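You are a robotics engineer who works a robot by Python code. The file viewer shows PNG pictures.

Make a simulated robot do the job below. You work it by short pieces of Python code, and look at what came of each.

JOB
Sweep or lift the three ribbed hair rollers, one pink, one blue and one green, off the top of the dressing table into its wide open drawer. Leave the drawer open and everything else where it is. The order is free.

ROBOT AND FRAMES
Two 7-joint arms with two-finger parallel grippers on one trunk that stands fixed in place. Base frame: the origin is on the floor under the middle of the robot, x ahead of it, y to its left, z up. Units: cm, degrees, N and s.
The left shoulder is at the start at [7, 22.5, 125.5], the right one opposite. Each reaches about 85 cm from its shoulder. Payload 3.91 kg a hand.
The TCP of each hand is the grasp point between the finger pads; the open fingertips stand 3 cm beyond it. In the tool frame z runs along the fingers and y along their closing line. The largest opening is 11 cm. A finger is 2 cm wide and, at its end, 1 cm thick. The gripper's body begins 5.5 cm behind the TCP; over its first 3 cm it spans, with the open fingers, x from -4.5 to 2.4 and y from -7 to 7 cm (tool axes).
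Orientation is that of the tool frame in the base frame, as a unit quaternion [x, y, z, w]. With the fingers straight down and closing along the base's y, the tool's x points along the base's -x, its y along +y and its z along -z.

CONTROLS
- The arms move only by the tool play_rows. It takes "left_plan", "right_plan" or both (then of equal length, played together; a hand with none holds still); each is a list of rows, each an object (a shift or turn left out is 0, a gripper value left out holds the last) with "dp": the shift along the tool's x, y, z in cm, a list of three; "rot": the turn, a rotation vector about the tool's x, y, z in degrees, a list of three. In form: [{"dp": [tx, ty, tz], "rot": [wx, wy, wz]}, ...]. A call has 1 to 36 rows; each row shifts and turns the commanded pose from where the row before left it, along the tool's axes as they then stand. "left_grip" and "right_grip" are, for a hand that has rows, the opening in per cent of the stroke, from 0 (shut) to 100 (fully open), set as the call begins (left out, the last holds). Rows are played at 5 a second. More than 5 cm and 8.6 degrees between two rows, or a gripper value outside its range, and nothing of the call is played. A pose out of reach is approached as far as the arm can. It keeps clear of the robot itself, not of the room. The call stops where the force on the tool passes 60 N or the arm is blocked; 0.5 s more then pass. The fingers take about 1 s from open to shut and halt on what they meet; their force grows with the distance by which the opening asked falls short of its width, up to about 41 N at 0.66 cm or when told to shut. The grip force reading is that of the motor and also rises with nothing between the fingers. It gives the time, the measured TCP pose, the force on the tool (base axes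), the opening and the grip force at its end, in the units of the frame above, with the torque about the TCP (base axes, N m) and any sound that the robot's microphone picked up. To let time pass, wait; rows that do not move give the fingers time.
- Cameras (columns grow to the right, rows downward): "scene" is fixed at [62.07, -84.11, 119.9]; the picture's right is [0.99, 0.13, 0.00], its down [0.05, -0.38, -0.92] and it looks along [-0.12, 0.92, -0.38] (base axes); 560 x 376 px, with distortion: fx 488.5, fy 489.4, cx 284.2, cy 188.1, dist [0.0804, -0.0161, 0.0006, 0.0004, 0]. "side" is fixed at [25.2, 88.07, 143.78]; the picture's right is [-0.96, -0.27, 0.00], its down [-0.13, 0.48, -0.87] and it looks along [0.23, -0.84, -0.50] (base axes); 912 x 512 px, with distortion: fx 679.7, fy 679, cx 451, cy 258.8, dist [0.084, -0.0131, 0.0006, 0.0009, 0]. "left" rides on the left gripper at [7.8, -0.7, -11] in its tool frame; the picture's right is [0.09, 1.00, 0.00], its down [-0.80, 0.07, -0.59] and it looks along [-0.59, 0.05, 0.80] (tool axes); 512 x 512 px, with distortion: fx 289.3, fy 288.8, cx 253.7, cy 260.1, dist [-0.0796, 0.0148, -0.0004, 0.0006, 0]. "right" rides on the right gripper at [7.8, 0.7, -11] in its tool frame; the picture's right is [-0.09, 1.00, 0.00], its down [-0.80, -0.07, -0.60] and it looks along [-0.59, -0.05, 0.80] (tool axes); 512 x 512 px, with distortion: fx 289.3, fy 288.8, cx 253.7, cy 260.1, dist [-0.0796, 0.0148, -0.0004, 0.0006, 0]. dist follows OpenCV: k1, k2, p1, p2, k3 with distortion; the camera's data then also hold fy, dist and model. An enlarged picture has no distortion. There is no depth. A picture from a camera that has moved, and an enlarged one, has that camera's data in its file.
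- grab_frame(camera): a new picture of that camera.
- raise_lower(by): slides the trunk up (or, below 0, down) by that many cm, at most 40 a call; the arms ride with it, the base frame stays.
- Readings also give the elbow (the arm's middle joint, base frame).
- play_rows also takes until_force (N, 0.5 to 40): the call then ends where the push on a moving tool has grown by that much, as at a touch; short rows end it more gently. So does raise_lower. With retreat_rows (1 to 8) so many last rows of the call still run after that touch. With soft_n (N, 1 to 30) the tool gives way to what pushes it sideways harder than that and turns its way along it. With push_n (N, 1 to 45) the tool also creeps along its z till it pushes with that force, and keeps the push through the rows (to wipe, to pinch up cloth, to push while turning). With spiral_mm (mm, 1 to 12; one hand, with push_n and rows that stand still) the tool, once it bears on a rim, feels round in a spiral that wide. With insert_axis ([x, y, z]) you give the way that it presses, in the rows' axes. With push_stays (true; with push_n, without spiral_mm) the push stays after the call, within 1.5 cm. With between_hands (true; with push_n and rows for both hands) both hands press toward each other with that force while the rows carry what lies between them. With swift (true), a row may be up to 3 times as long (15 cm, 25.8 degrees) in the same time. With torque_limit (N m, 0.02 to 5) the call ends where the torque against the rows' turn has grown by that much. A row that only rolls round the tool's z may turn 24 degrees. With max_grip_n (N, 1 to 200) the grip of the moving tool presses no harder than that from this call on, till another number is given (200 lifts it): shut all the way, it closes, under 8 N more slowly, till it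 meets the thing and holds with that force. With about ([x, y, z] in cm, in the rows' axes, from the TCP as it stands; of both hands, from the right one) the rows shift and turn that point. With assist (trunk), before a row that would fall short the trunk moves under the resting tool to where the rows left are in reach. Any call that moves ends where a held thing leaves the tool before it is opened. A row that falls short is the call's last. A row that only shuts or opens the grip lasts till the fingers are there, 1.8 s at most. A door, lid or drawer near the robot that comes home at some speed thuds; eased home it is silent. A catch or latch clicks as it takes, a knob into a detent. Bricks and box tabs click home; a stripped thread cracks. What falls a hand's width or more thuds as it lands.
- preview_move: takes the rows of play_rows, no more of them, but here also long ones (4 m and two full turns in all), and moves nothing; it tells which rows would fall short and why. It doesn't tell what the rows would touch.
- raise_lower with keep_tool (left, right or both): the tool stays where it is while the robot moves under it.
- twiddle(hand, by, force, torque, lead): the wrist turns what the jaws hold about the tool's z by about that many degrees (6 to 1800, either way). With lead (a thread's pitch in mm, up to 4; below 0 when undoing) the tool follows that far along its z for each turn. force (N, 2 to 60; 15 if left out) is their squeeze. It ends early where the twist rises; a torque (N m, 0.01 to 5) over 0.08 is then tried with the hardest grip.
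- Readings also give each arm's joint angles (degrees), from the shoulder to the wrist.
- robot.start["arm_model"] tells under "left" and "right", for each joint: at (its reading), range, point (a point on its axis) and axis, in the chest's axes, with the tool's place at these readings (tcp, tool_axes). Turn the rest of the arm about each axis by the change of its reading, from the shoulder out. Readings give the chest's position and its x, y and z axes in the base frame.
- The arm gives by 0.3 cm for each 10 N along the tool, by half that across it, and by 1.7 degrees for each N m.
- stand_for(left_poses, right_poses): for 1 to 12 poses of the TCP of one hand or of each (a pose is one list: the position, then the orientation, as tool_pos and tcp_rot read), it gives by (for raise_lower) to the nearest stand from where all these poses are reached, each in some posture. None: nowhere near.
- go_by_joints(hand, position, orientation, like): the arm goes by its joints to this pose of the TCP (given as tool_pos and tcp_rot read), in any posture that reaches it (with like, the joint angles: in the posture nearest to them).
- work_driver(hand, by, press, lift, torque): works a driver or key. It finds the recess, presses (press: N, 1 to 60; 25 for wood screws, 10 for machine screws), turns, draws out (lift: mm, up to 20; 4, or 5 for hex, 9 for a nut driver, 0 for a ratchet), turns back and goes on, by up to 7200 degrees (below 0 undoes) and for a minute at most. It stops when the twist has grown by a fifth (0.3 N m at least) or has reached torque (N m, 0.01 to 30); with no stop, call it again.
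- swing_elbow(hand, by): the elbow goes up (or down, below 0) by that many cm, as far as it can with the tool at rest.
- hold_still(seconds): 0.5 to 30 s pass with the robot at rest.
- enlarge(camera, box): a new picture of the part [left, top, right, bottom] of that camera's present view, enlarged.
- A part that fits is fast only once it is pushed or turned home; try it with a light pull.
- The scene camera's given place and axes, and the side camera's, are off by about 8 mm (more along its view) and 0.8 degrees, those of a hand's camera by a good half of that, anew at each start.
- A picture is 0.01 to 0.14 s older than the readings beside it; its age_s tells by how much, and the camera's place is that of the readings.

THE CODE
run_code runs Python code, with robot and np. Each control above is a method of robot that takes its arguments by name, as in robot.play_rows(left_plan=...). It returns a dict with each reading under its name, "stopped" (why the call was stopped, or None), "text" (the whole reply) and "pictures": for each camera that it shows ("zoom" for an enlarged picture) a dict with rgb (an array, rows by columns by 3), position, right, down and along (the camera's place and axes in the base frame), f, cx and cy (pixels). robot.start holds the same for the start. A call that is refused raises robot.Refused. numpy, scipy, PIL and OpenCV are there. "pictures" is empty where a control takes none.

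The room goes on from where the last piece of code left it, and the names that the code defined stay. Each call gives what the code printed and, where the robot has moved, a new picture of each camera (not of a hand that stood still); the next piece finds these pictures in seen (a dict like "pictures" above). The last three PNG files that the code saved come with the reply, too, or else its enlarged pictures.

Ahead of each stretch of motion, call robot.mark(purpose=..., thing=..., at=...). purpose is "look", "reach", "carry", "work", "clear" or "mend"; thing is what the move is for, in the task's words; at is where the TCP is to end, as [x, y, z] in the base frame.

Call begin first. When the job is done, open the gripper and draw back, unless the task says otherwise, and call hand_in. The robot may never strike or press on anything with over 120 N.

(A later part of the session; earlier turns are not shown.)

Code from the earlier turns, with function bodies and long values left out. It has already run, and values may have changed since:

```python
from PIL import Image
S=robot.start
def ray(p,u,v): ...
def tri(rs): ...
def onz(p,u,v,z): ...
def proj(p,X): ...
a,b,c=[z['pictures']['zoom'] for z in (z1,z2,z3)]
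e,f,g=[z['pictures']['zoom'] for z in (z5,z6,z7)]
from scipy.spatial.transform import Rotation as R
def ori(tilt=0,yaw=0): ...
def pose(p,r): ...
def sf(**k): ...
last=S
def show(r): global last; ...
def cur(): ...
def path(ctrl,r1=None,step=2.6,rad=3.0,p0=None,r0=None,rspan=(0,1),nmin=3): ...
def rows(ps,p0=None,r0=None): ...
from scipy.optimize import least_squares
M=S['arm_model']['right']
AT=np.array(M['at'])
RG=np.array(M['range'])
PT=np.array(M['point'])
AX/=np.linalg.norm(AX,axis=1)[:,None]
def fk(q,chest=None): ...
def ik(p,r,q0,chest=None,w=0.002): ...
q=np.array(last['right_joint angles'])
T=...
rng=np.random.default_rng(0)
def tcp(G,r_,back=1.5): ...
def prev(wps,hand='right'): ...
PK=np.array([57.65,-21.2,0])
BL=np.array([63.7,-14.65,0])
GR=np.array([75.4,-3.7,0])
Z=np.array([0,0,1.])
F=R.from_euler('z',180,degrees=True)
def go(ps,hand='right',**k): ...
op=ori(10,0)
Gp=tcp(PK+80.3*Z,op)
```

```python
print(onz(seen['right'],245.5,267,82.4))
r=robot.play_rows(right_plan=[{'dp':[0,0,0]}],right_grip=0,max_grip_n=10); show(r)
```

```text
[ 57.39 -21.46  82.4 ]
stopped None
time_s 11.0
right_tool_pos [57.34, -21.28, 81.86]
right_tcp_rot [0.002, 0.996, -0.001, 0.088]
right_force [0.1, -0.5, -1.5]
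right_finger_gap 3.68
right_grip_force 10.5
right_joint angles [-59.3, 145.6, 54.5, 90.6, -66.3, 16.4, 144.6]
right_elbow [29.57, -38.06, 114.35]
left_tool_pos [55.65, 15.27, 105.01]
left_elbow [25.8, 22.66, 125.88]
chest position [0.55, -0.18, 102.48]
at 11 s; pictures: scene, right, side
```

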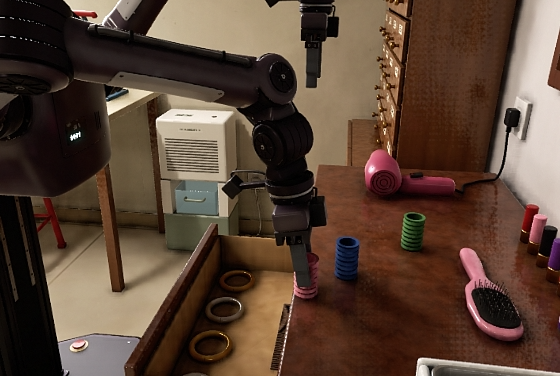

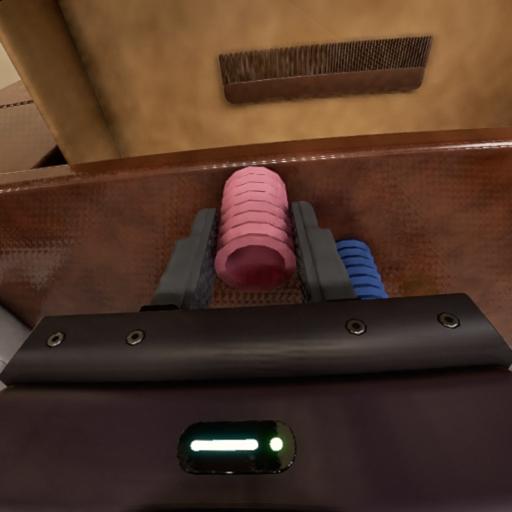

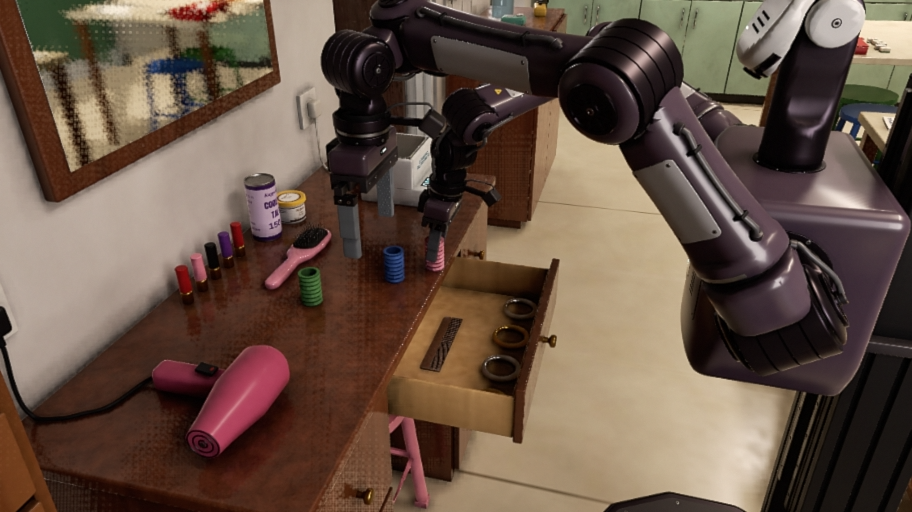

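```python
robot.mark(purpose='carry',thing='pink hair roller',at=[48.9,-25,68.9])
r=go(path([[57.0,-21.4,84.6],[48.9,-25,84.0],[48.9,-25,70.2]],op,step=2.3,rad=3.5))
if r['stopped'] is None:
    p,_=cur()
    r=go([(np.array([48.9,-25,p[2]-0.3*k]),op) for k in range(1,9)],until_force=3)
    print(r['text'])
```

```text
stopped None
time_s 13.6
right_tool_pos [48.88, -24.92, 70.19]
right_tcp_rot [-0.001, 0.996, 0.0, 0.087]
right_force [0.1, -0.2, -0.2]
right_finger_gap 3.68
right_grip_force 10.3
right_joint angles [-62.6, 135.0, 41.2, 108.8, -51.9, 0.6, 148.4]
right_elbow [27.06, -42.85, 111.21]
left_tool_pos [55.65, 15.24, 105.01]
left_elbow [26.24, 22.49, 125.86]
chest position [0.41, -0.14, 102.48]
stopped stopped in row 7 (right hand): the force on the tool changed by as much as was asked; the commanded pose now lies on the row's line, as far along as the tool got
time_s 15.5
right_tool_pos [48.88, -25.06, 68.75]
right_tcp_rot [-0.001, 0.996, 0.0, 0.088]
right_force [0.4, 0.3, 0.8]
right_finger_gap 3.68
right_grip_force 10.6
right_joint angles [-64.5, 135.4, 40.6, 107.8, -50.2, -0.6, 148.0]
right_elbow [27.68, -42.72, 110.71]
left_tool_pos [55.65, 15.25, 105.0]
left_elbow [25.83, 22.49, 125.68]
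chest position [0.4, -0.14, 102.48]
time_s: 15.5
left_tool_pos: [55.65, 15.25, 105.0]
left_tcp_rot: [0.0, 1.0, 0.0, 0.0]
left_force: [-0.4, 0.7, -0.6]
left_moment: [0.01, -0.01, -0.02]
left_finger_gap: 11.02
left_grip_force: 0.1
left_joint angles: [144.4, 2.0, -146.0, 62.1, -84.4, 69.4, 123.7]
left_elbow: [25.83, 22.49, 125.68]
right_tool_pos: [48.88, -25.06, 68.75]
right_tcp_rot: [-0.001, 0.996, 0.0, 0.088]
right_force: [0.4, 0.3, 0.8]
right_moment: [0.03, 0.03, -0.01]
right_finger_gap: 3.68
right_grip_force: 10.6
right_joint angles: [-64.5, 135.4, 40.6, 107.8, -50.2, -0.6, 148.0]
right_elbow: [27.68, -42.72, 110.71]
right joints allow a turn about the tool's z of: [20.0, -320.0]
trunk travel left (down, up): [-52.0, 42.0]
chest position: [0.4, -0.14, 102.48]
chest axes: [[1.0, 0.0, -0.0044], [0.0, 1.0, 0.0009], [0.0044, -0.0009, 1.0]]
stopped in row 7 (right hand): the force on the tool changed by as much as was asked; the commanded pose now lies on the row's line, as far along as the tool got
at 15 s; pictures: scene, right, side
```

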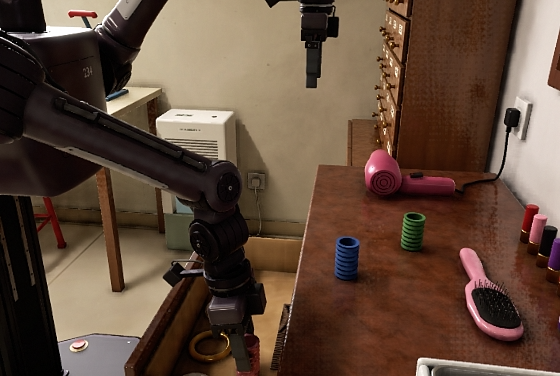

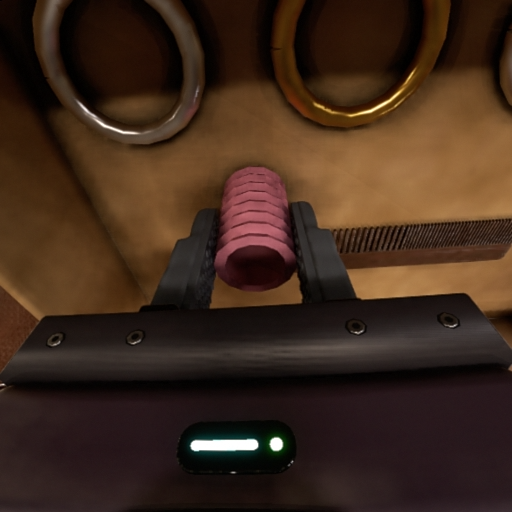

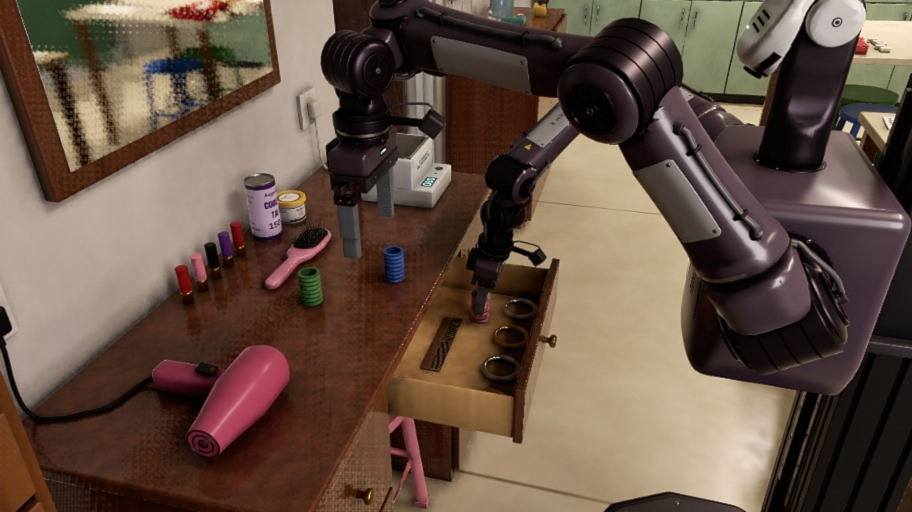

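```python
for t,y in ((10,-30),(14,-30),(18,-30),(18,-20),(22,-30)):
    o=ori(t,y); o2=ori(t,-15)
    print('blue L',t,y,prev([(tcp(BL+[-1,1,86],o),o),(tcp(BL+80.5*Z,o),o),(tcp(BL+83*Z,o),o),(tcp([49.1,-15,83],o),o),(tcp([49.1,-15,67.4],o),o),(tcp([49.1,-15,80],o),o)],'left'))
for t,y in ((26,-21),(28,-21),(30,-21),(32,-21)):
    o=ori(t,y); o2=ori(t,-38)
    print('green L',t,y,prev([(tcp(GR+[-4,1.5,85],o),o),(tcp(GR+80.8*Z,o),o),(tcp(GR+[-1.5,0.5,83],o),o),(tcp([50,-3,83],o2),o2),(tcp([50,-3,67.7],o2),o2)],'left'))
for t,y in ((24,35),(26,35),(26,40)):
    o=ori(t,y)
    print('blue R',t,y,prev([(np.array([48.9,-25,80]),op),(tcp([54,-21,85],o),o),(tcp(BL+[-3,-2,83],o),o),(tcp(BL+80.7*Z,o),o),(tcp(BL+[-1,-0.7,83],o),o),(tcp([49.2,-15,83],o),o),(tcp([49.2,-15,67.6],o),o)]))
```

```text
blue L 10 -30 left hand would fall short: row 1, 2, 3, 4, 5, 6 (row 1: the arm would meet the robot's body; short by 7.7 cm and 8.0 degrees; the last pose is in reach with the trunk moved by 5.0 cm; with assist the robot looks for a place from which the rows are in reach)
blue L 14 -30 left hand would fall short: row 1, 2, 3, 4, 5, 6 (row 1: the arm would meet the robot's body; short by 4.2 cm and 4.0 degrees; the last pose is in reach with the trunk moved by 5.0 cm; with assist the robot looks for a place from which the rows are in reach)
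blue L 18 -30 left hand would fall short: row 1, 2, 3, 4, 5, 6 (row 1: the arm would meet the robot's body; short by 0.8 cm and 1.0 degrees; the last pose is in reach with the trunk moved by 5.0 cm; with assist the robot looks for a place from which the rows are in reach)
blue L 18 -20 left hand would fall short: row 1, 2, 3, 4, 5, 6 (row 1: the arm would meet the robot's body; short by 2.2 cm and 2.0 degrees; the last pose is in reach with the trunk moved by 5.0 cm; with assist the robot looks for a place from which the rows are in reach)
blue L 22 -30 left hand would fall short: row 4, 5, 6 (row 4: the arm would meet the other arm; short by 1.8 cm and 0.0 degrees; another posture of the arm reaches the last pose; with assist the robot looks for a place from which the rows are in reach)
green L 26 -21 every row is in reach
green L 28 -21 every row is in reach
green L 30 -21 every row is in reach
green L 32 -21 every row is in reach
blue R 24 35 every row is in reach
blue R 26 35 every row is in reach
blue R 26 40 every row is in reach
at 15 s; pictures: scene, side
```

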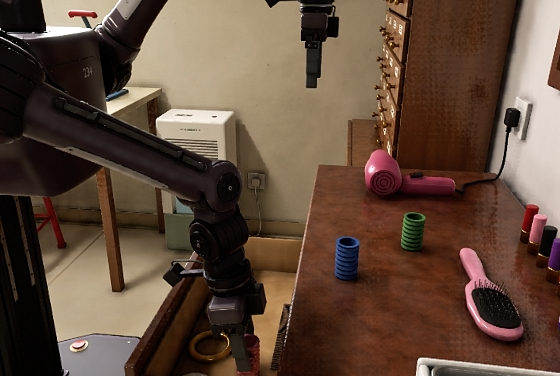

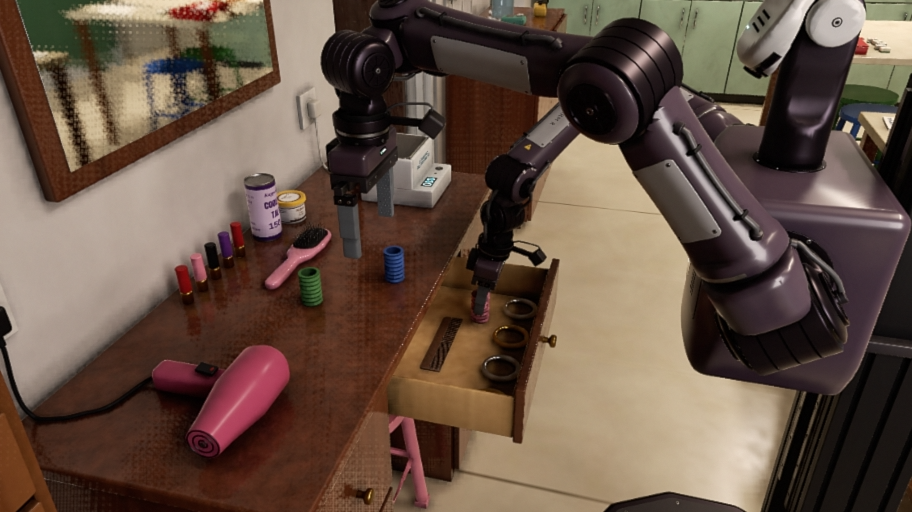

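```python
BL=np.array([63.6,-14.75,0])
ob=ori(26,37)
Gb=tcp(BL+80.7*Z,ob)
p0,r0=cur()
ps=path([[48.7,-25,83.5],Gb-4.5*ob.apply([0,0,1])+[-0.8,-0.6,0],Gb],ob,step=2.3,rad=4,rspan=(0.2,0.7))
t=prev(ps); print(len(ps),t)
if 'every row is in reach' in t:
    robot.mark(purpose='clear',thing='pink hair roller',at=[48.7,-25,80])
    r=robot.play_rows(right_plan=[{'dp':[0,0,0]}],right_grip=64); show(r)
    robot.mark(purpose='reach',thing='blue hair roller',at=[float(x) for x in Gb])
    r=go(ps)
```

```text
17 every row is in reach
stopped None
time_s 16.2
right_tool_pos [48.85, -25.03, 68.75]
right_tcp_rot [-0.001, 0.996, 0.0, 0.087]
right_force [0.3, -0.1, 0.0]
right_finger_gap 7.09
right_grip_force 0.0
right_joint angles [-64.5, 135.4, 40.6, 107.8, -50.2, -0.5, 148.0]
right_elbow [27.68, -42.72, 110.71]
left_tool_pos [55.64, 15.24, 105.01]
left_elbow [25.89, 22.53, 125.82]
chest position [0.4, -0.13, 102.48]
stopped None
time_s 20.1
right_tool_pos [63.09, -15.22, 81.99]
right_tcp_rot [-0.307, 0.925, 0.072, 0.213]
right_force [-0.9, -0.6, -0.2]
right_finger_gap 7.09
right_grip_force 0.0
right_joint angles [-61.0, 146.2, 51.3, 88.2, -42.6, 15.9, 113.2]
right_elbow [29.9, -37.86, 113.72]
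left_tool_pos [55.66, 15.26, 104.99]
left_elbow [25.68, 22.59, 126.1]
chest position [0.46, -0.11, 102.47]
at 20 s; pictures: scene, right, side
```

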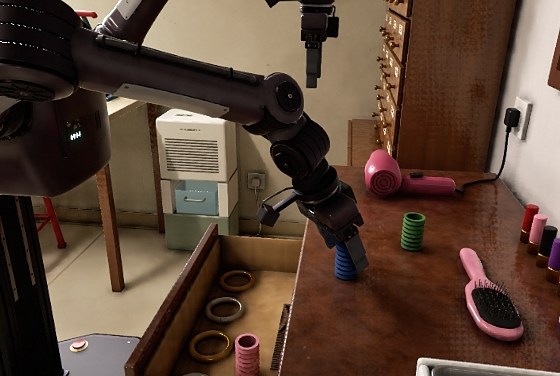

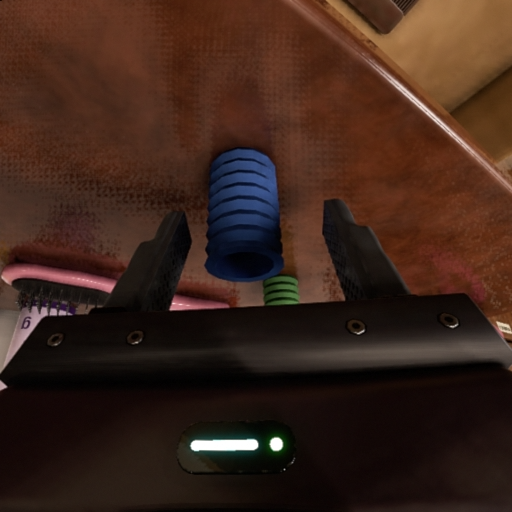

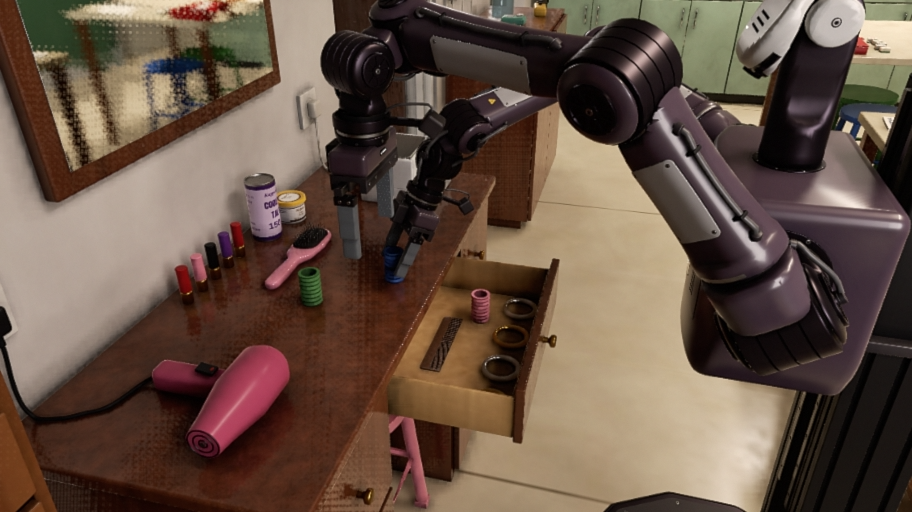

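```python
Pb=seen['right']
print('green from right cam',onz(Pb,281,283,76.3), 'blue',onz(Pb,244,265,82.4))
r=robot.play_rows(right_plan=[{'dp':[0,-0.4,0]}]+[{'dp':[0,0,0]}]*6,right_grip=0,max_grip_n=10); show(r)
print(r['text'][-400:])
if 3.3<r['right_finger_gap']<4.1 and r['right_grip_force']>7:
    p,_=cur(); zb=p[2]-13.1
    D=tcp([49.1,-14.0,0],ob); D[2]=zb
    robot.mark(purpose='carry',thing='blue hair roller',at=[float(x) for x in D])
    r=go(path([p+[-1.0,-0.6,2.8],[D[0],D[1],84.6],D+[0,0,0.9]],ob,step=2.3,rad=3.5))
    if r['stopped'] is None:
        p,_=cur()
        r=go([(np.array([D[0],D[1],p[2]-0.3*k]),ob) for k in range(1,6)],until_force=3)
```

```text
green from right cam [75.49 -3.47 76.3 ] blue [ 63.21 -15.55  82.4 ]
stopped None
time_s 21.9
right_tool_pos [63.36, -15.37, 82.04]
right_tcp_rot [-0.308, 0.924, 0.071, 0.214]
right_force [0.3, -0.6, -0.2]
right_finger_gap 4.98
right_grip_force 0.1
right_joint angles [-61.0, 146.4, 51.1, 87.6, -42.5, 16.2, 112.8]
right_elbow [30.13, -37.82, 113.85]
left_tool_pos [55.66, 15.29, 105.0]
left_elbow [25.68, 22.59, 126.1]
chest position [0.44, -0.09, 102.48]
moment: [-0.01, 0.0, -0.01]
right_finger_gap: 4.98
right_grip_force: 0.1
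right_joint angles: [-61.0, 146.4, 51.1, 87.6, -42.5, 16.2, 112.8]
right_elbow: [30.13, -37.82, 113.85]
right joints allow a turn about the tool's z of: [60.0, -280.0]
trunk travel left (down, up): [-52.0, 42.0]
chest position: [0.44, -0.09, 102.48]
chest axes: [[1.0, 0.0, -0.0048], [0.0, 1.0, 0.0005], [0.0048, -0.0005, 1.0]]
at 22 s; pictures: scene, right, side
```

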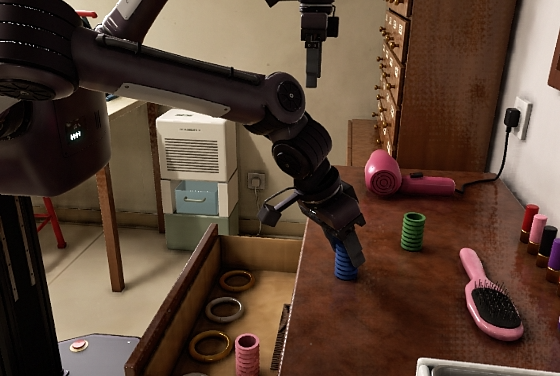

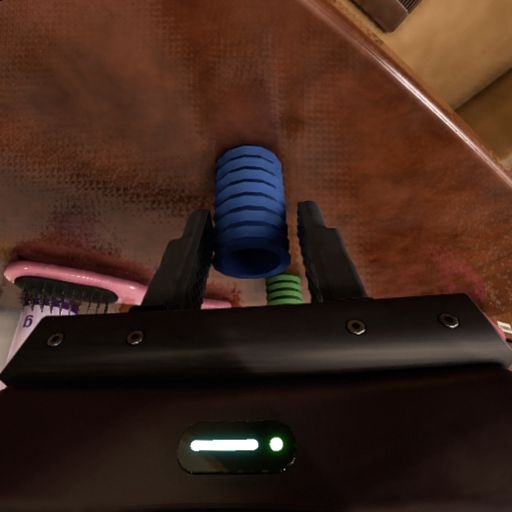

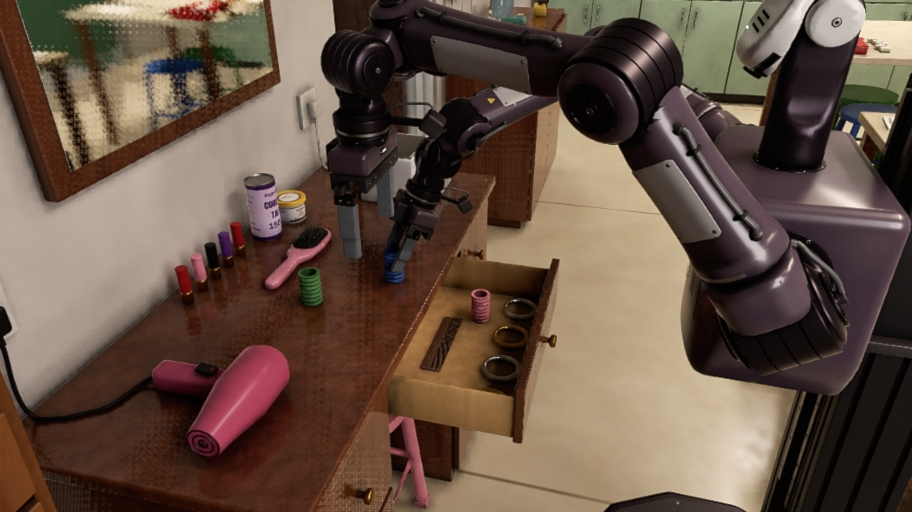

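```python
r=robot.play_rows(right_plan=[{'dp':[0,0,0]}]*2); show(r)
if 3.3<r['right_finger_gap']<4.1 and r['right_grip_force']>7:
    p,_=cur(); zb=p[2]-13.1
    D=tcp([49.1,-14.0,0],ob); D[2]=zb
    robot.mark(purpose='carry',thing='blue hair roller',at=[float(x) for x in D])
    r=go(path([p+[-1.0,-0.6,2.8],[D[0],D[1],84.6],D+[0,0,0.9]],ob,step=2.3,rad=3.5))
    if r['stopped'] is None:
        p,_=cur()
        r=go([(np.array([D[0],D[1],p[2]-0.3*k]),ob) for k in range(1,7)],until_force=3)
```

```text
stopped None
time_s 23.3
right_tool_pos [63.36, -15.41, 82.07]
right_tcp_rot [-0.308, 0.925, 0.074, 0.212]
right_force [0.0, -0.7, 0.4]
right_finger_gap 3.67
right_grip_force 8.6
right_joint angles [-61.0, 146.4, 51.1, 87.4, -42.6, 16.6, 112.8]
right_elbow [30.13, -37.82, 113.85]
left_tool_pos [55.65, 15.28, 105.01]
left_elbow [25.68, 22.59, 126.1]
chest position [0.44, -0.1, 102.48]
stopped None
time_s 26.4
right_tool_pos [48.76, -14.4, 70.21]
right_tcp_rot [-0.307, 0.923, 0.073, 0.22]
right_force [1.1, 0.7, 9.1]
right_finger_gap 3.68
right_grip_force 8.4
right_joint angles [-65.8, 135.8, 41.8, 117.0, -31.6, -10.9, 117.4]
right_elbow [28.13, -42.07, 110.49]
left_tool_pos [55.64, 15.31, 104.97]
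left_elbow [25.82, 22.33, 126.04]
chest position [0.33, 0.02, 102.41]
stopped stopped in row 2 (right hand): the force on the tool changed by as much as was asked; the commanded pose now lies on the row's line, as far along as the tool got
time_s 27.3
right_tool_pos [48.45, -14.47, 69.95]
right_tcp_rot [-0.31, 0.924, 0.07, 0.212]
right_force [-0.6, 0.2, 0.3]
right_finger_gap 3.66
right_grip_force 7.0
right_joint angles [-65.7, 136.3, 41.8, 116.9, -32.4, -10.5, 117.8]
right_elbow [28.45, -42.47, 110.58]
left_tool_pos [55.63, 15.25, 105.01]
left_elbow [25.82, 22.33, 126.04]
chest position [0.4, 0.0, 102.45]
at 27 s; pictures: scene, right, side
```

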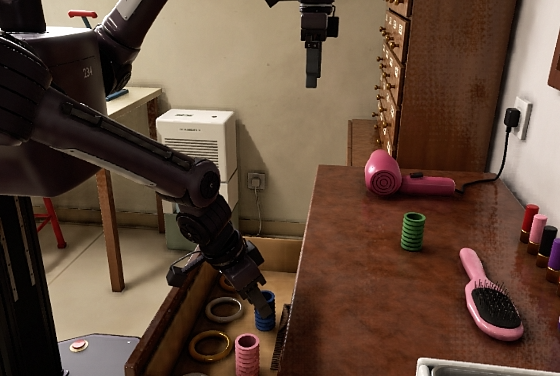

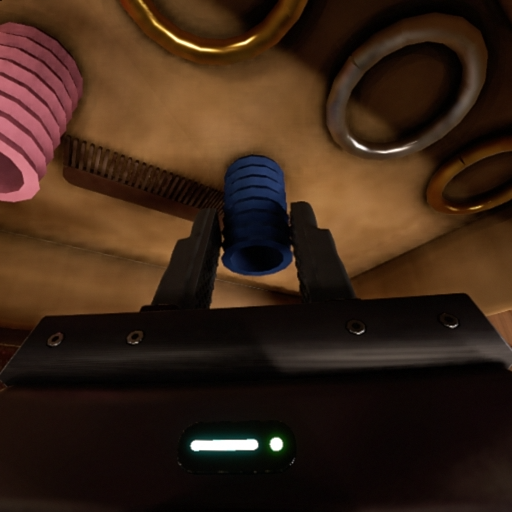

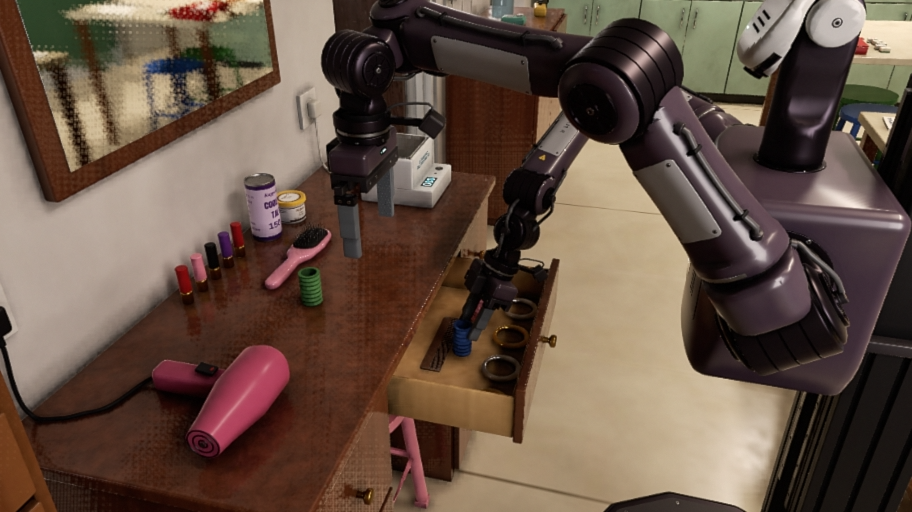

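```python
k1=robot.enlarge(camera='scene',box=[150,230,320,360])['pictures']['zoom']
k2=robot.enlarge(camera='side',box=[420,245,580,385])['pictures']['zoom']
k3=robot.enlarge(camera='right',box=[180,130,340,290])['pictures']['zoom']
print(last['text'])
```

```text
time_s: 27.3
left_tool_pos: [55.63, 15.25, 105.01]
left_tcp_rot: [0.0, 1.0, 0.0, 0.0]
left_force: [-0.5, 0.9, 0.7]
left_moment: [0.01, 0.03, 0.04]
left_finger_gap: 11.02
left_grip_force: 0.0
left_joint angles: [144.5, 1.9, -146.1, 62.1, -84.5, 69.5, 123.6]
left_elbow: [25.82, 22.33, 126.04]
right_tool_pos: [48.45, -14.47, 69.95]
right_tcp_rot: [-0.31, 0.924, 0.07, 0.212]
right_force: [-0.6, 0.2, 0.3]
right_moment: [-0.02, 0.01, 0.0]
right_finger_gap: 3.66
right_grip_force: 7.0
right_joint angles: [-65.7, 136.3, 41.8, 116.9, -32.4, -10.5, 117.8]
right_elbow: [28.45, -42.47, 110.58]
right joints allow a turn about the tool's z of: [50.0, -290.0]
trunk travel left (down, up): [-52.0, 42.0]
chest position: [0.4, 0.0, 102.45]
chest axes: [[1.0, -0.0001, -0.0043], [0.0001, 1.0, 0.0008], [0.0043, -0.0008, 1.0]]
stopped in row 2 (right hand): the force on the tool changed by as much as was asked; the commanded pose now lies on the row's line, as far along as the tool got
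at 27 s; pictures: 093_zoom.png, 094_zoom.png, 095_zoom.png
```

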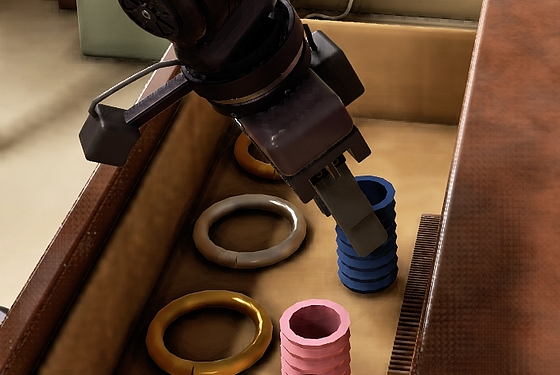

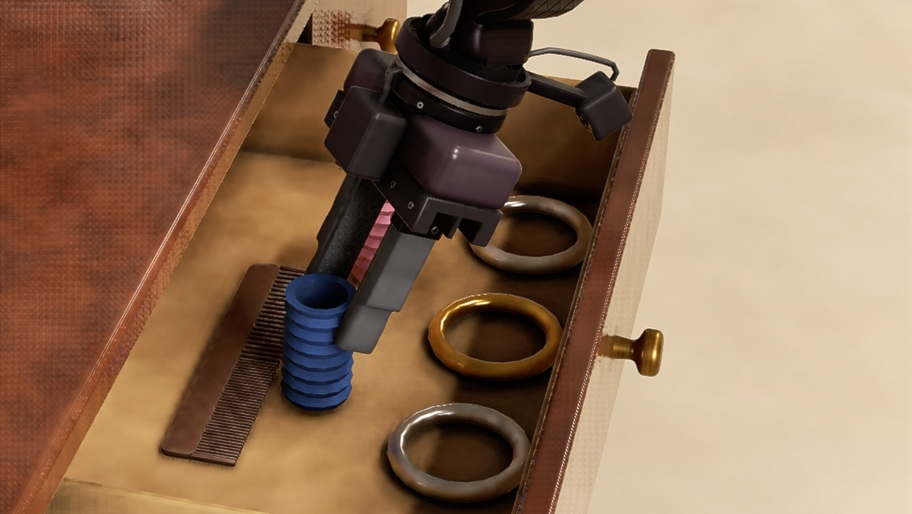

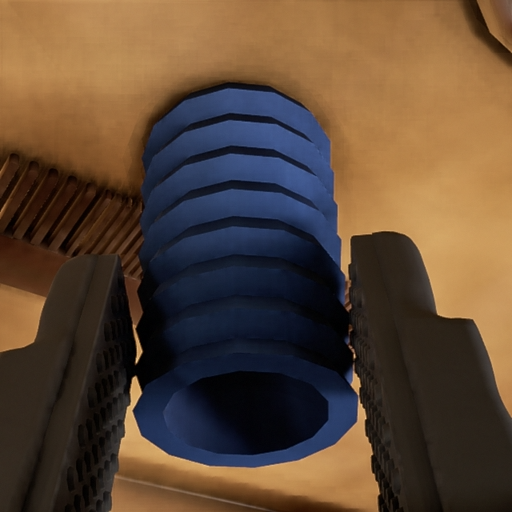

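```python
print('blue top',tri([ray(k1,367,192),ray(k2,320,292),ray(k3,246,411)]))
print('blue top 2',tri([ray(k1,367,192),ray(k2,320,292)]))
print('pink top',onz(k1,315,322,69.3))
print('cam low corner',tri([ray(k1,120,166),ray(k2,598,141)]))
p,r_=cur()
for pt in ([7.8,0.7,-11],[8.8,0.7,-10.3],[10.3,0.7,-12.3]):
    X=p+r_.apply(pt); print(X,proj(k1,X),proj(k2,X))
for y in (-25,-22,-19): print(y,proj(k1,[36.55,y,73.45]),proj(k2,[36.55,y,73.45]))
print('front corner now',proj(k2,[36.6,-35.82,73.47]),'earlier px',proj(e,[36.6,-35.82,73.47]),'seen earlier (634,45), now (650,50)')
print(onz(e,634,45,73.47),onz(k2,650,50,73.47))
```

```text
blue top (array([ 50.12, -13.01,  69.43]), [0.52, 0.7, 0.43])
blue top 2 (array([ 50.2 , -12.93,  69.71]), [0.56, 0.56])
pink top [ 48.74 -24.45  69.3 ]
cam low corner (array([ 37.92, -21.21,  75.93]), [0.34, 0.34])
[ 38.6  -21.02  76.46] [138.87 157.24] [591.7  131.29]
[ 38.12 -21.38  75.39] [129.82 177.08] [600.68 146.65]
[ 36.35 -22.72  76.54] [ 87.84 170.79] [640.46 119.31]
-25 [ 81.99 245.62] [638.65 146.85]
-22 [101.02 211.66] [630.26 176.51]
-19 [118.76 180.01] [621.54 207.34]
front corner now [665.57  48.2 ] earlier px [645.41  44.43] seen earlier (634,45), now (650,50)
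[ 37.51 -35.47  73.47] [ 37.41 -35.38  73.47]
at 27 s; pictures: none, as the robot has not moved
```

```python
def curL(): return np.array(last['left_tool_pos'],float),R.from_quat(last['left_tcp_rot'])
GR=np.array([75.4,-3.65,0])
og=ori(28,-21)
Gg=tcp(GR+80.4*Z,og,1.3)
pL,rL=curL(); pR,rR=cur()
psR=path([[47.6,-15.0,82],[43,-33,92]],ori(15,15),step=1.8,rad=6,rspan=(0.25,1),nmin=19)
psL=path([Gg-8*og.apply([0,0,1]),Gg],og,step=2.0,rad=5,p0=pL,r0=rL,rspan=(0,0.7),nmin=len(psR))
if len(psL)>len(psR): psR=path([[47.6,-15.0,82],[43,-33,92]],ori(15,15),step=1.8,rad=6,rspan=(0.25,1),nmin=len(psL))
plL,plR=rows(psL,pL,rL),rows(psR,pR,rR)
t=robot.preview_move(left_plan=plL,right_plan=plR)['text']; print(len(plL),len(plR),t,Gg)
if 'every row is in reach' in t and 'short' not in t:
    robot.mark(purpose='clear',thing='blue hair roller',at=[43,-33,92])
    r=robot.play_rows(right_plan=[{'dp':[0,0,0]}],right_grip=64); show(r)
    robot.mark(purpose='reach',thing='green hair roller',at=[float(x) for x in Gg])
    r=robot.play_rows(left_plan=plL,right_plan=plR,left_grip=64); show(r); print(r['text'])
```

```text
19 19 every row is in reach [74.83 -3.43 81.55]
stopped None
time_s 28.1
right_tool_pos [48.31, -14.47, 69.98]
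right_tcp_rot [-0.31, 0.925, 0.067, 0.208]
right_force [0.7, -0.7, -0.5]
right_finger_gap 7.05
right_grip_force 0.0
right_joint angles [-65.4, 136.7, 41.9, 116.9, -33.2, -10.0, 118.3]
right_elbow [28.41, -41.98, 110.64]
left_tool_pos [55.64, 15.27, 105.01]
left_elbow [25.82, 22.33, 126.04]
chest position [0.4, 0.0, 102.46]
stopped None
time_s 32.5
right_tool_pos [43.14, -32.94, 92.14]
right_tcp_rot [-0.131, 0.983, 0.017, 0.128]
right_force [0.0, -0.2, 0.3]
right_finger_gap 7.05
right_grip_force 0.1
right_joint angles [-9.1, 116.3, 26.8, 120.8, -75.0, 23.5, 120.8]
right_elbow [10.79, -49.06, 116.46]
left_tool_pos [74.94, -3.58, 81.57]
left_elbow [35.31, 12.7, 105.92]
chest position [0.47, -0.27, 102.39]
time_s: 32.5
left_tool_pos: [74.94, -3.58, 81.57]
left_tcp_rot: [0.179, 0.954, -0.045, 0.238]
left_force: [0.3, 1.1, -0.8]
left_moment: [-0.02, 0.02, 0.02]
left_finger_gap: 6.99
left_grip_force: 0.1
left_joint angles: [98.8, -16.4, -133.8, 22.1, -47.1, 31.8, 129.1]
left_elbow: [35.31, 12.7, 105.92]
right_tool_pos: [43.14, -32.94, 92.14]
right_tcp_rot: [-0.131, 0.983, 0.017, 0.128]
right_force: [0.0, -0.2, 0.3]
right_moment: [-0.01, 0.01, 0.0]
right_finger_gap: 7.05
right_grip_force: 0.1
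right_joint angles: [-9.1, 116.3, 26.8, 120.8, -75.0, 23.5, 120.8]
right_elbow: [10.79, -49.06, 116.46]
left joints allow a turn about the tool's z of: [310.0, -30.0]
right joints allow a turn about the tool's z of: [50.0, -300.0]
trunk travel left (down, up): [-52.0, 42.0]
chest position: [0.47, -0.27, 102.39]
chest axes: [[1.0, 0.0, -0.0042], [0.0, 1.0, 0.002], [0.0042, -0.002, 1.0]]
at 32 s; pictures: scene, right, left, side
```

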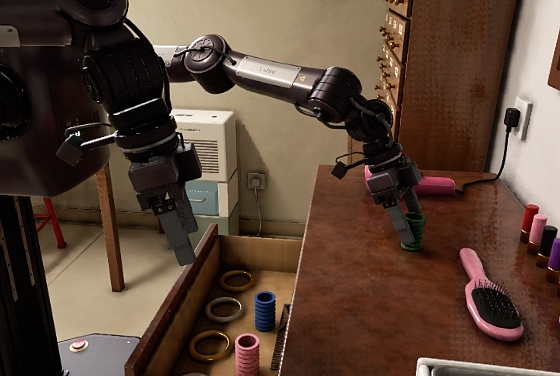

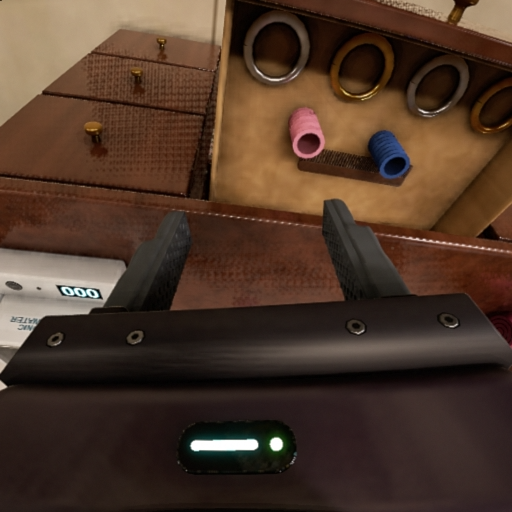

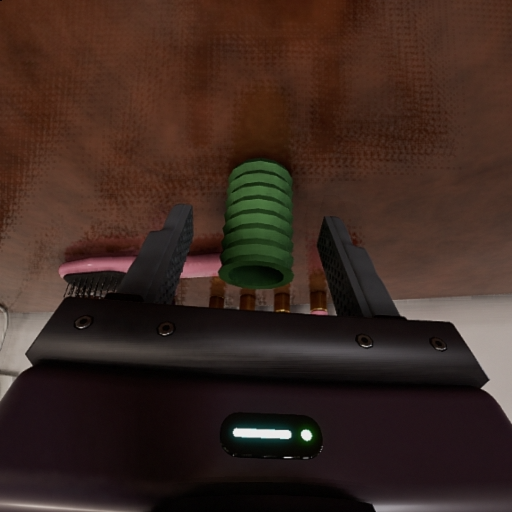

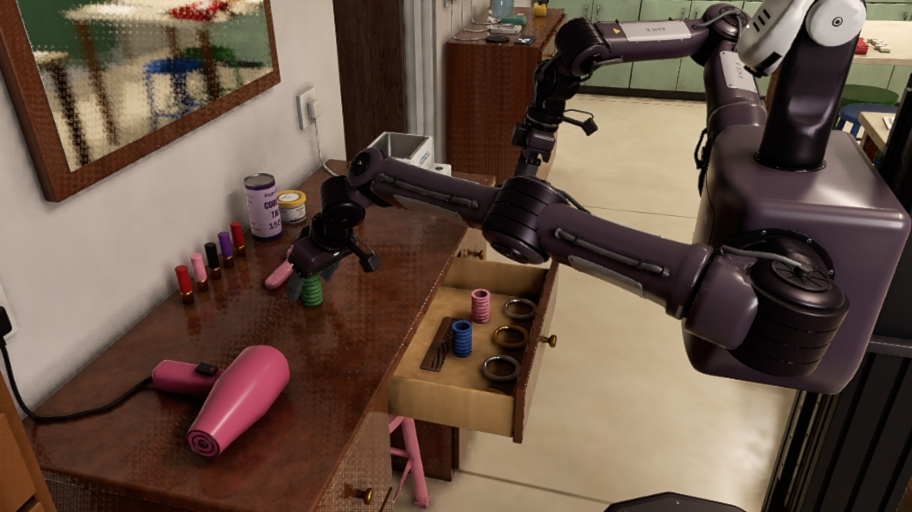

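```python
r=robot.play_rows(left_plan=[{'dp':[0,0,0]}],left_grip=0,max_grip_n=13); last=r
for k in ('stopped','time_s','left_tool_pos','left_force','left_finger_gap','left_grip_force'): print(k,r[k])
```

```text
stopped None
time_s 35.6
left_tool_pos [74.94, -3.59, 81.6]
left_force [-0.1, -0.8, -0.3]
left_finger_gap 3.71
left_grip_force 11.3
at 36 s; pictures: scene, left, side
```

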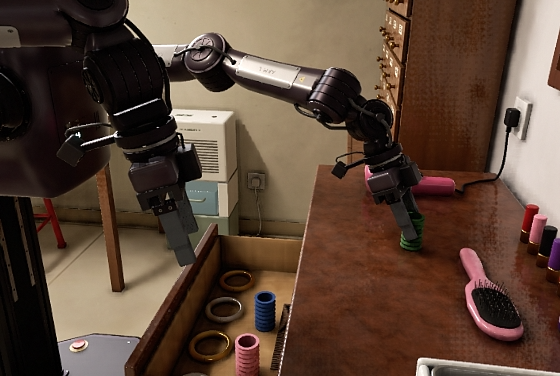

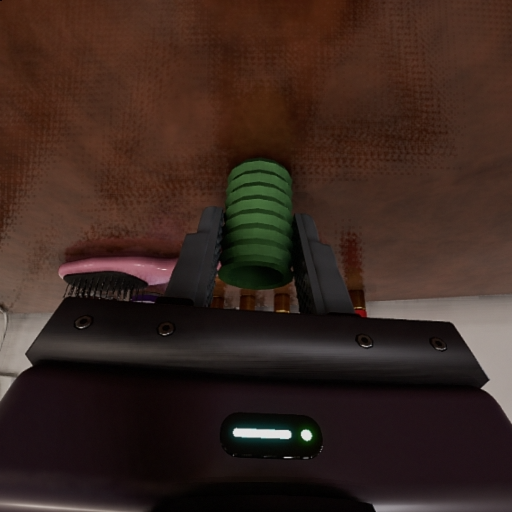

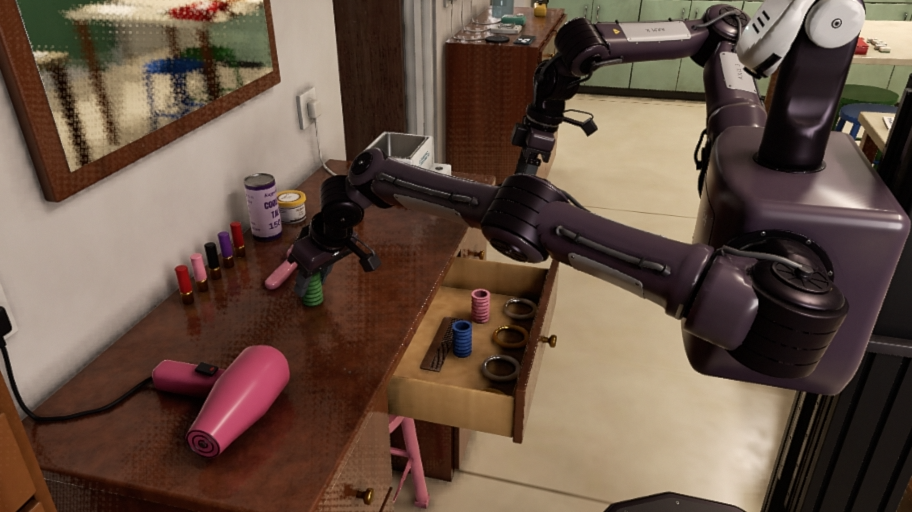

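```python
def showL(r):
    for k in ('left_force','left_finger_gap','left_grip_force','left_joint angles'): print(k,r[k])
og2=ori(26,-38)
pL,rL=curL()
D=tcp([49.5,-3.6,0],og2,1.3); D[2]=pL[2]-13.1
robot.mark(purpose='carry',thing='green hair roller',at=[float(x) for x in D])
r=go(path([pL+[-1.0,0.3,3.6],[D[0],D[1],85.0],D+[0,0,2.0]],og2,step=2.4,rad=4,p0=pL,r0=rL,rspan=(0.1,0.7)),hand='left'); showL(r)
if r['stopped'] is None and abs(r['left_force'][2])<3:
    p,_=curL()
    r=go([(np.array([D[0],D[1],p[2]-0.35*k]),og2) for k in range(1,8)],hand='left',until_force=3); showL(r)
```

```text
stopped None
time_s 39.9
right_tool_pos [43.15, -32.94, 92.12]
right_tcp_rot [-0.131, 0.983, 0.017, 0.128]
right_force [-0.8, -0.1, 0.6]
right_finger_gap 7.05
right_grip_force 0.0
right_joint angles [-9.1, 116.5, 26.9, 120.6, -75.0, 23.7, 120.6]
right_elbow [10.79, -48.7, 116.08]
left_tool_pos [48.92, -3.26, 70.14]
left_elbow [35.51, 28.24, 108.75]
chest position [0.47, -0.1, 102.34]
left_force [0.3, -0.5, 0.1]
left_finger_gap 3.71
left_grip_force 10.8
left_joint angles [105.2, 14.4, -122.7, 103.8, -41.8, -12.3, 138.5]
stopped stopped in row 7 (left hand): the force on the tool changed by as much as was asked; the commanded pose now lies on the row's line, as far along as the tool got
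time_s 41.9
right_tool_pos [43.15, -32.94, 92.13]
right_tcp_rot [-0.131, 0.983, 0.017, 0.128]
right_force [1.4, 0.2, -0.3]
right_finger_gap 7.05
right_grip_force 0.0
right_joint angles [-9.1, 116.5, 26.9, 120.6, -75.1, 23.7, 120.6]
right_elbow [10.79, -48.7, 116.08]
left_tool_pos [48.86, -3.02, 68.28]
left_elbow [36.08, 28.01, 107.8]
chest position [0.46, -0.1, 102.34]
left_force [-0.1, -0.1, -0.8]
left_finger_gap 3.71
left_grip_force 10.4
left_joint angles [102.5, 14.3, -123.7, 102.6, -39.9, -14.1, 136.8]
at 42 s; pictures: scene, left, side
```

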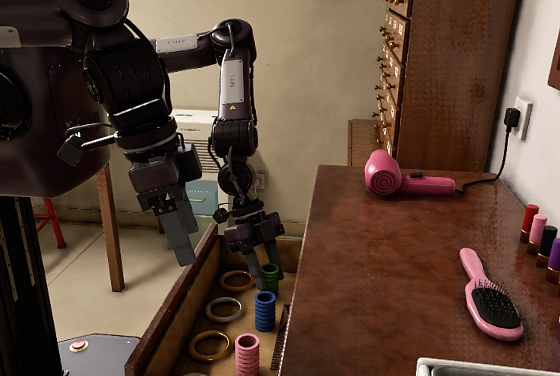

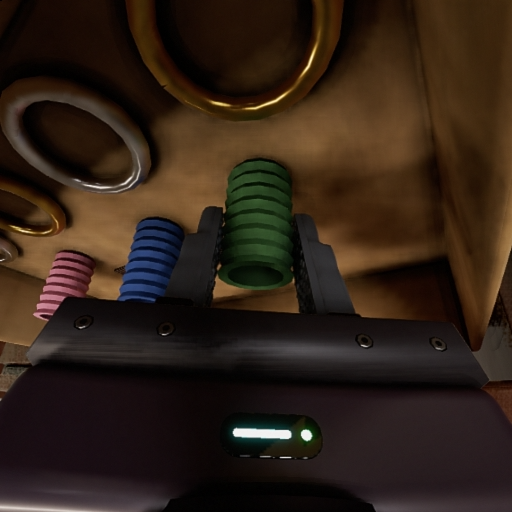

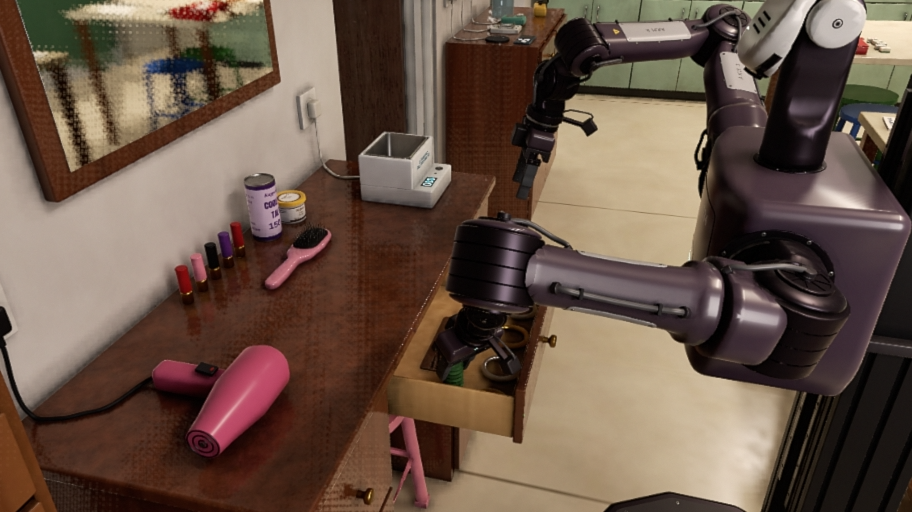

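```python
pL,rL=curL()
ps=path([[pL[0]-0.4,pL[1]+0.2,82],[46,14,94]],ori(18,-15),step=2.3,rad=6,p0=pL,r0=rL,rspan=(0.3,1))
t=prev(ps,'left'); print(t)
if 'every row is in reach' in t:
    robot.mark(purpose='clear',thing='green hair roller',at=[46,14,94])
    r=robot.play_rows(left_plan=[{'dp':[0,0,0]}],left_grip=62); last=r; showL(r)
    if r['left_finger_gap']>6:
        r=go(ps,hand='left'); showL(r)
```

```text
every row is in reach
left_force [0.4, -0.5, 0.3]
left_finger_gap 6.78
left_grip_force 0.0
left_joint angles [102.5, 14.2, -123.6, 102.3, -40.0, -13.9, 136.8]
stopped None
time_s 46.3
right_tool_pos [43.13, -32.91, 92.14]
right_tcp_rot [-0.131, 0.983, 0.017, 0.128]
right_force [-0.7, 0.2, 0.2]
right_finger_gap 7.05
right_grip_force 0.1
right_joint angles [-9.2, 116.5, 26.8, 120.4, -75.0, 23.8, 120.5]
right_elbow [10.79, -48.7, 116.08]
left_tool_pos [46.21, 14.1, 93.92]
left_elbow [23.24, 41.39, 119.33]
chest position [0.29, 0.01, 102.28]
left_force [0.3, -0.3, 0.1]
left_finger_gap 6.78
left_grip_force 0.1
left_joint angles [138.4, 42.2, -112.9, 118.2, -73.4, 20.5, 150.8]
at 46 s; pictures: scene, left, side
```

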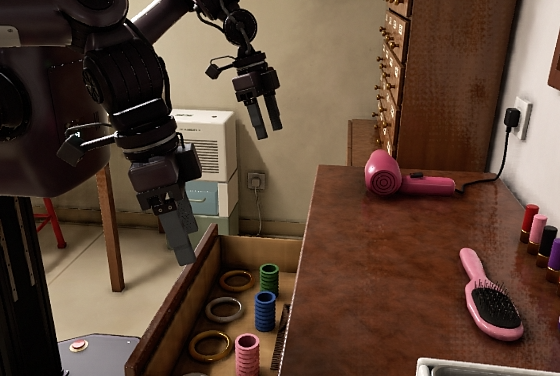

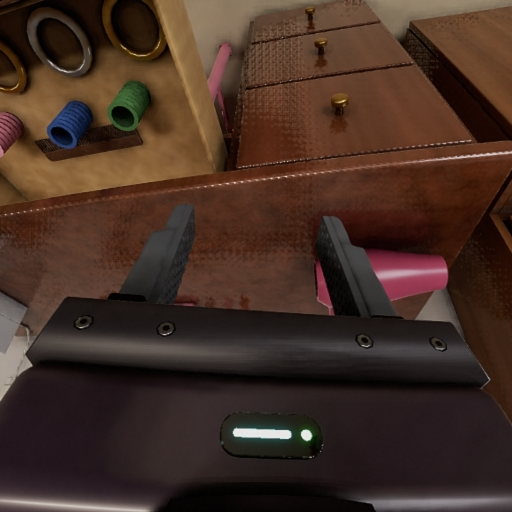

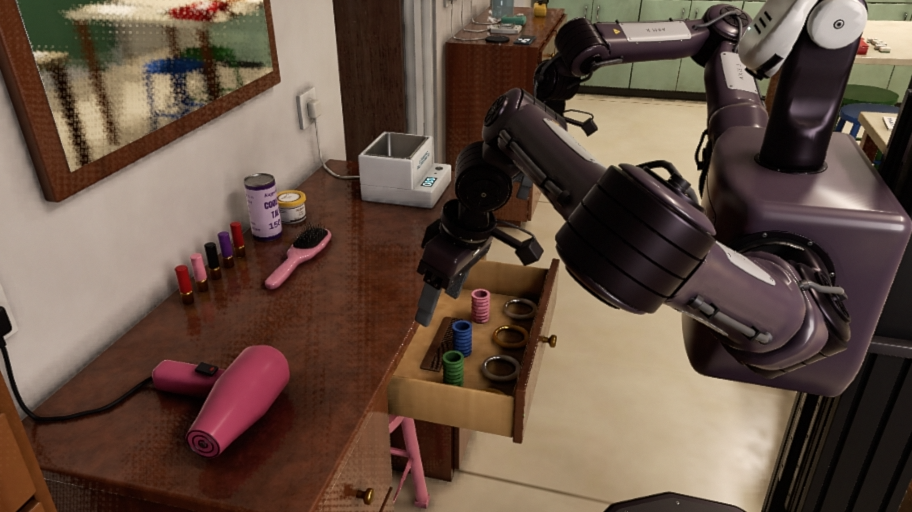

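```python
m1=robot.enlarge(camera='side',box=[370,240,590,450])['pictures']['zoom']
m2=robot.enlarge(camera='scene',box=[110,210,330,376])['pictures']['zoom']
Image.fromarray(np.hstack([e['rgb'],m1['rgb']]).astype('uint8')).save('cmp_side.png')
Image.fromarray(np.hstack([g['rgb'],m2['rgb']]).astype('uint8')).save('cmp_scene.png')
```

```text
at 46 s; pictures: cmp_side.png, cmp_scene.png
```

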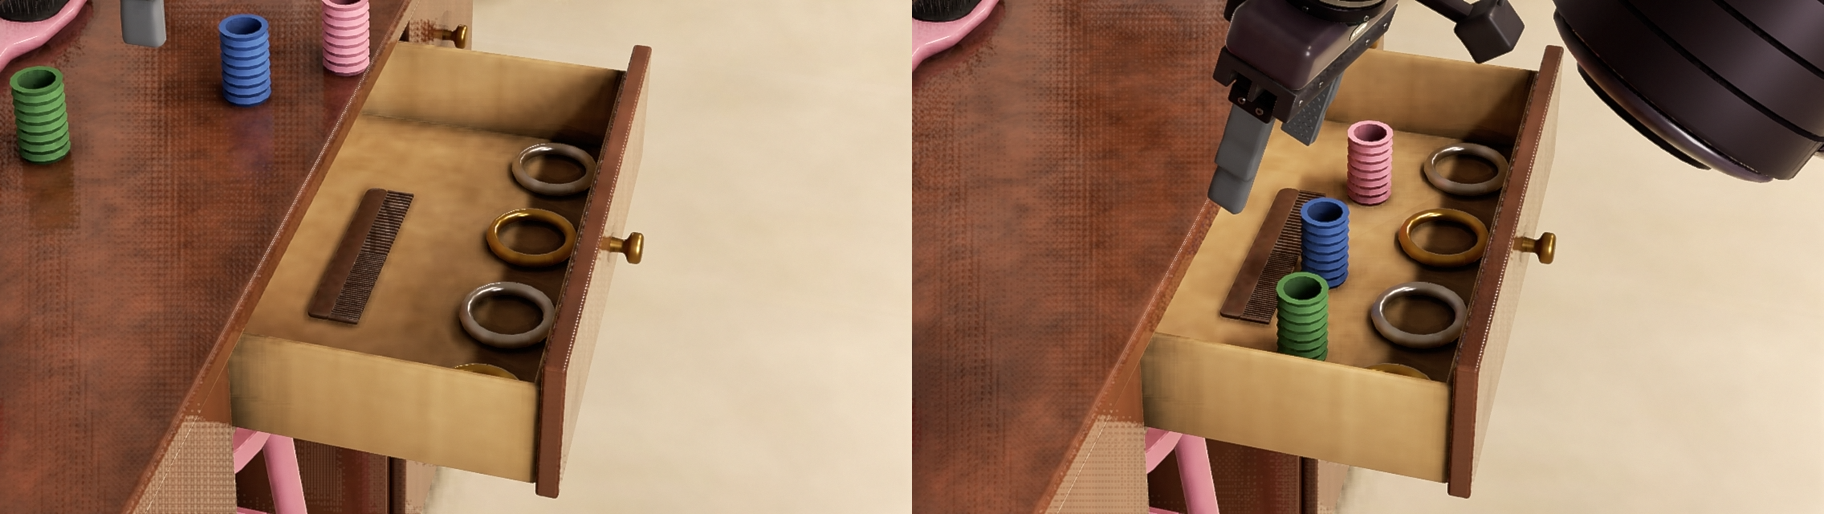

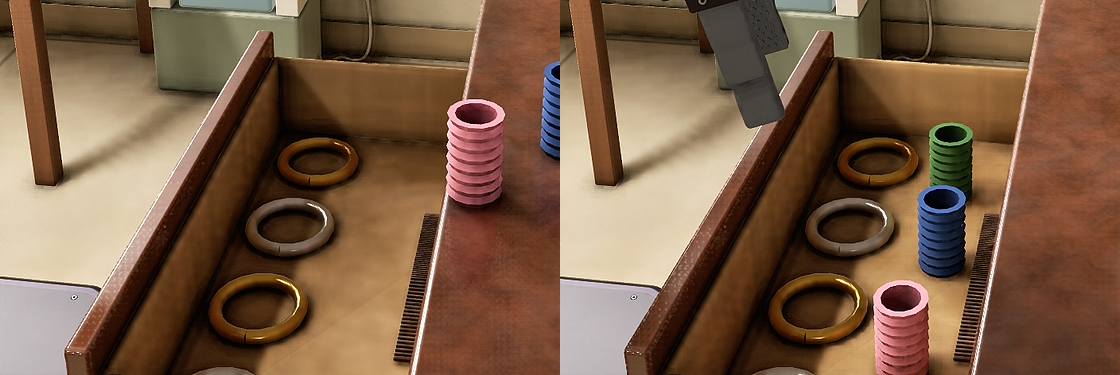

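Request:
hand_in()

```text
Handed in.
```

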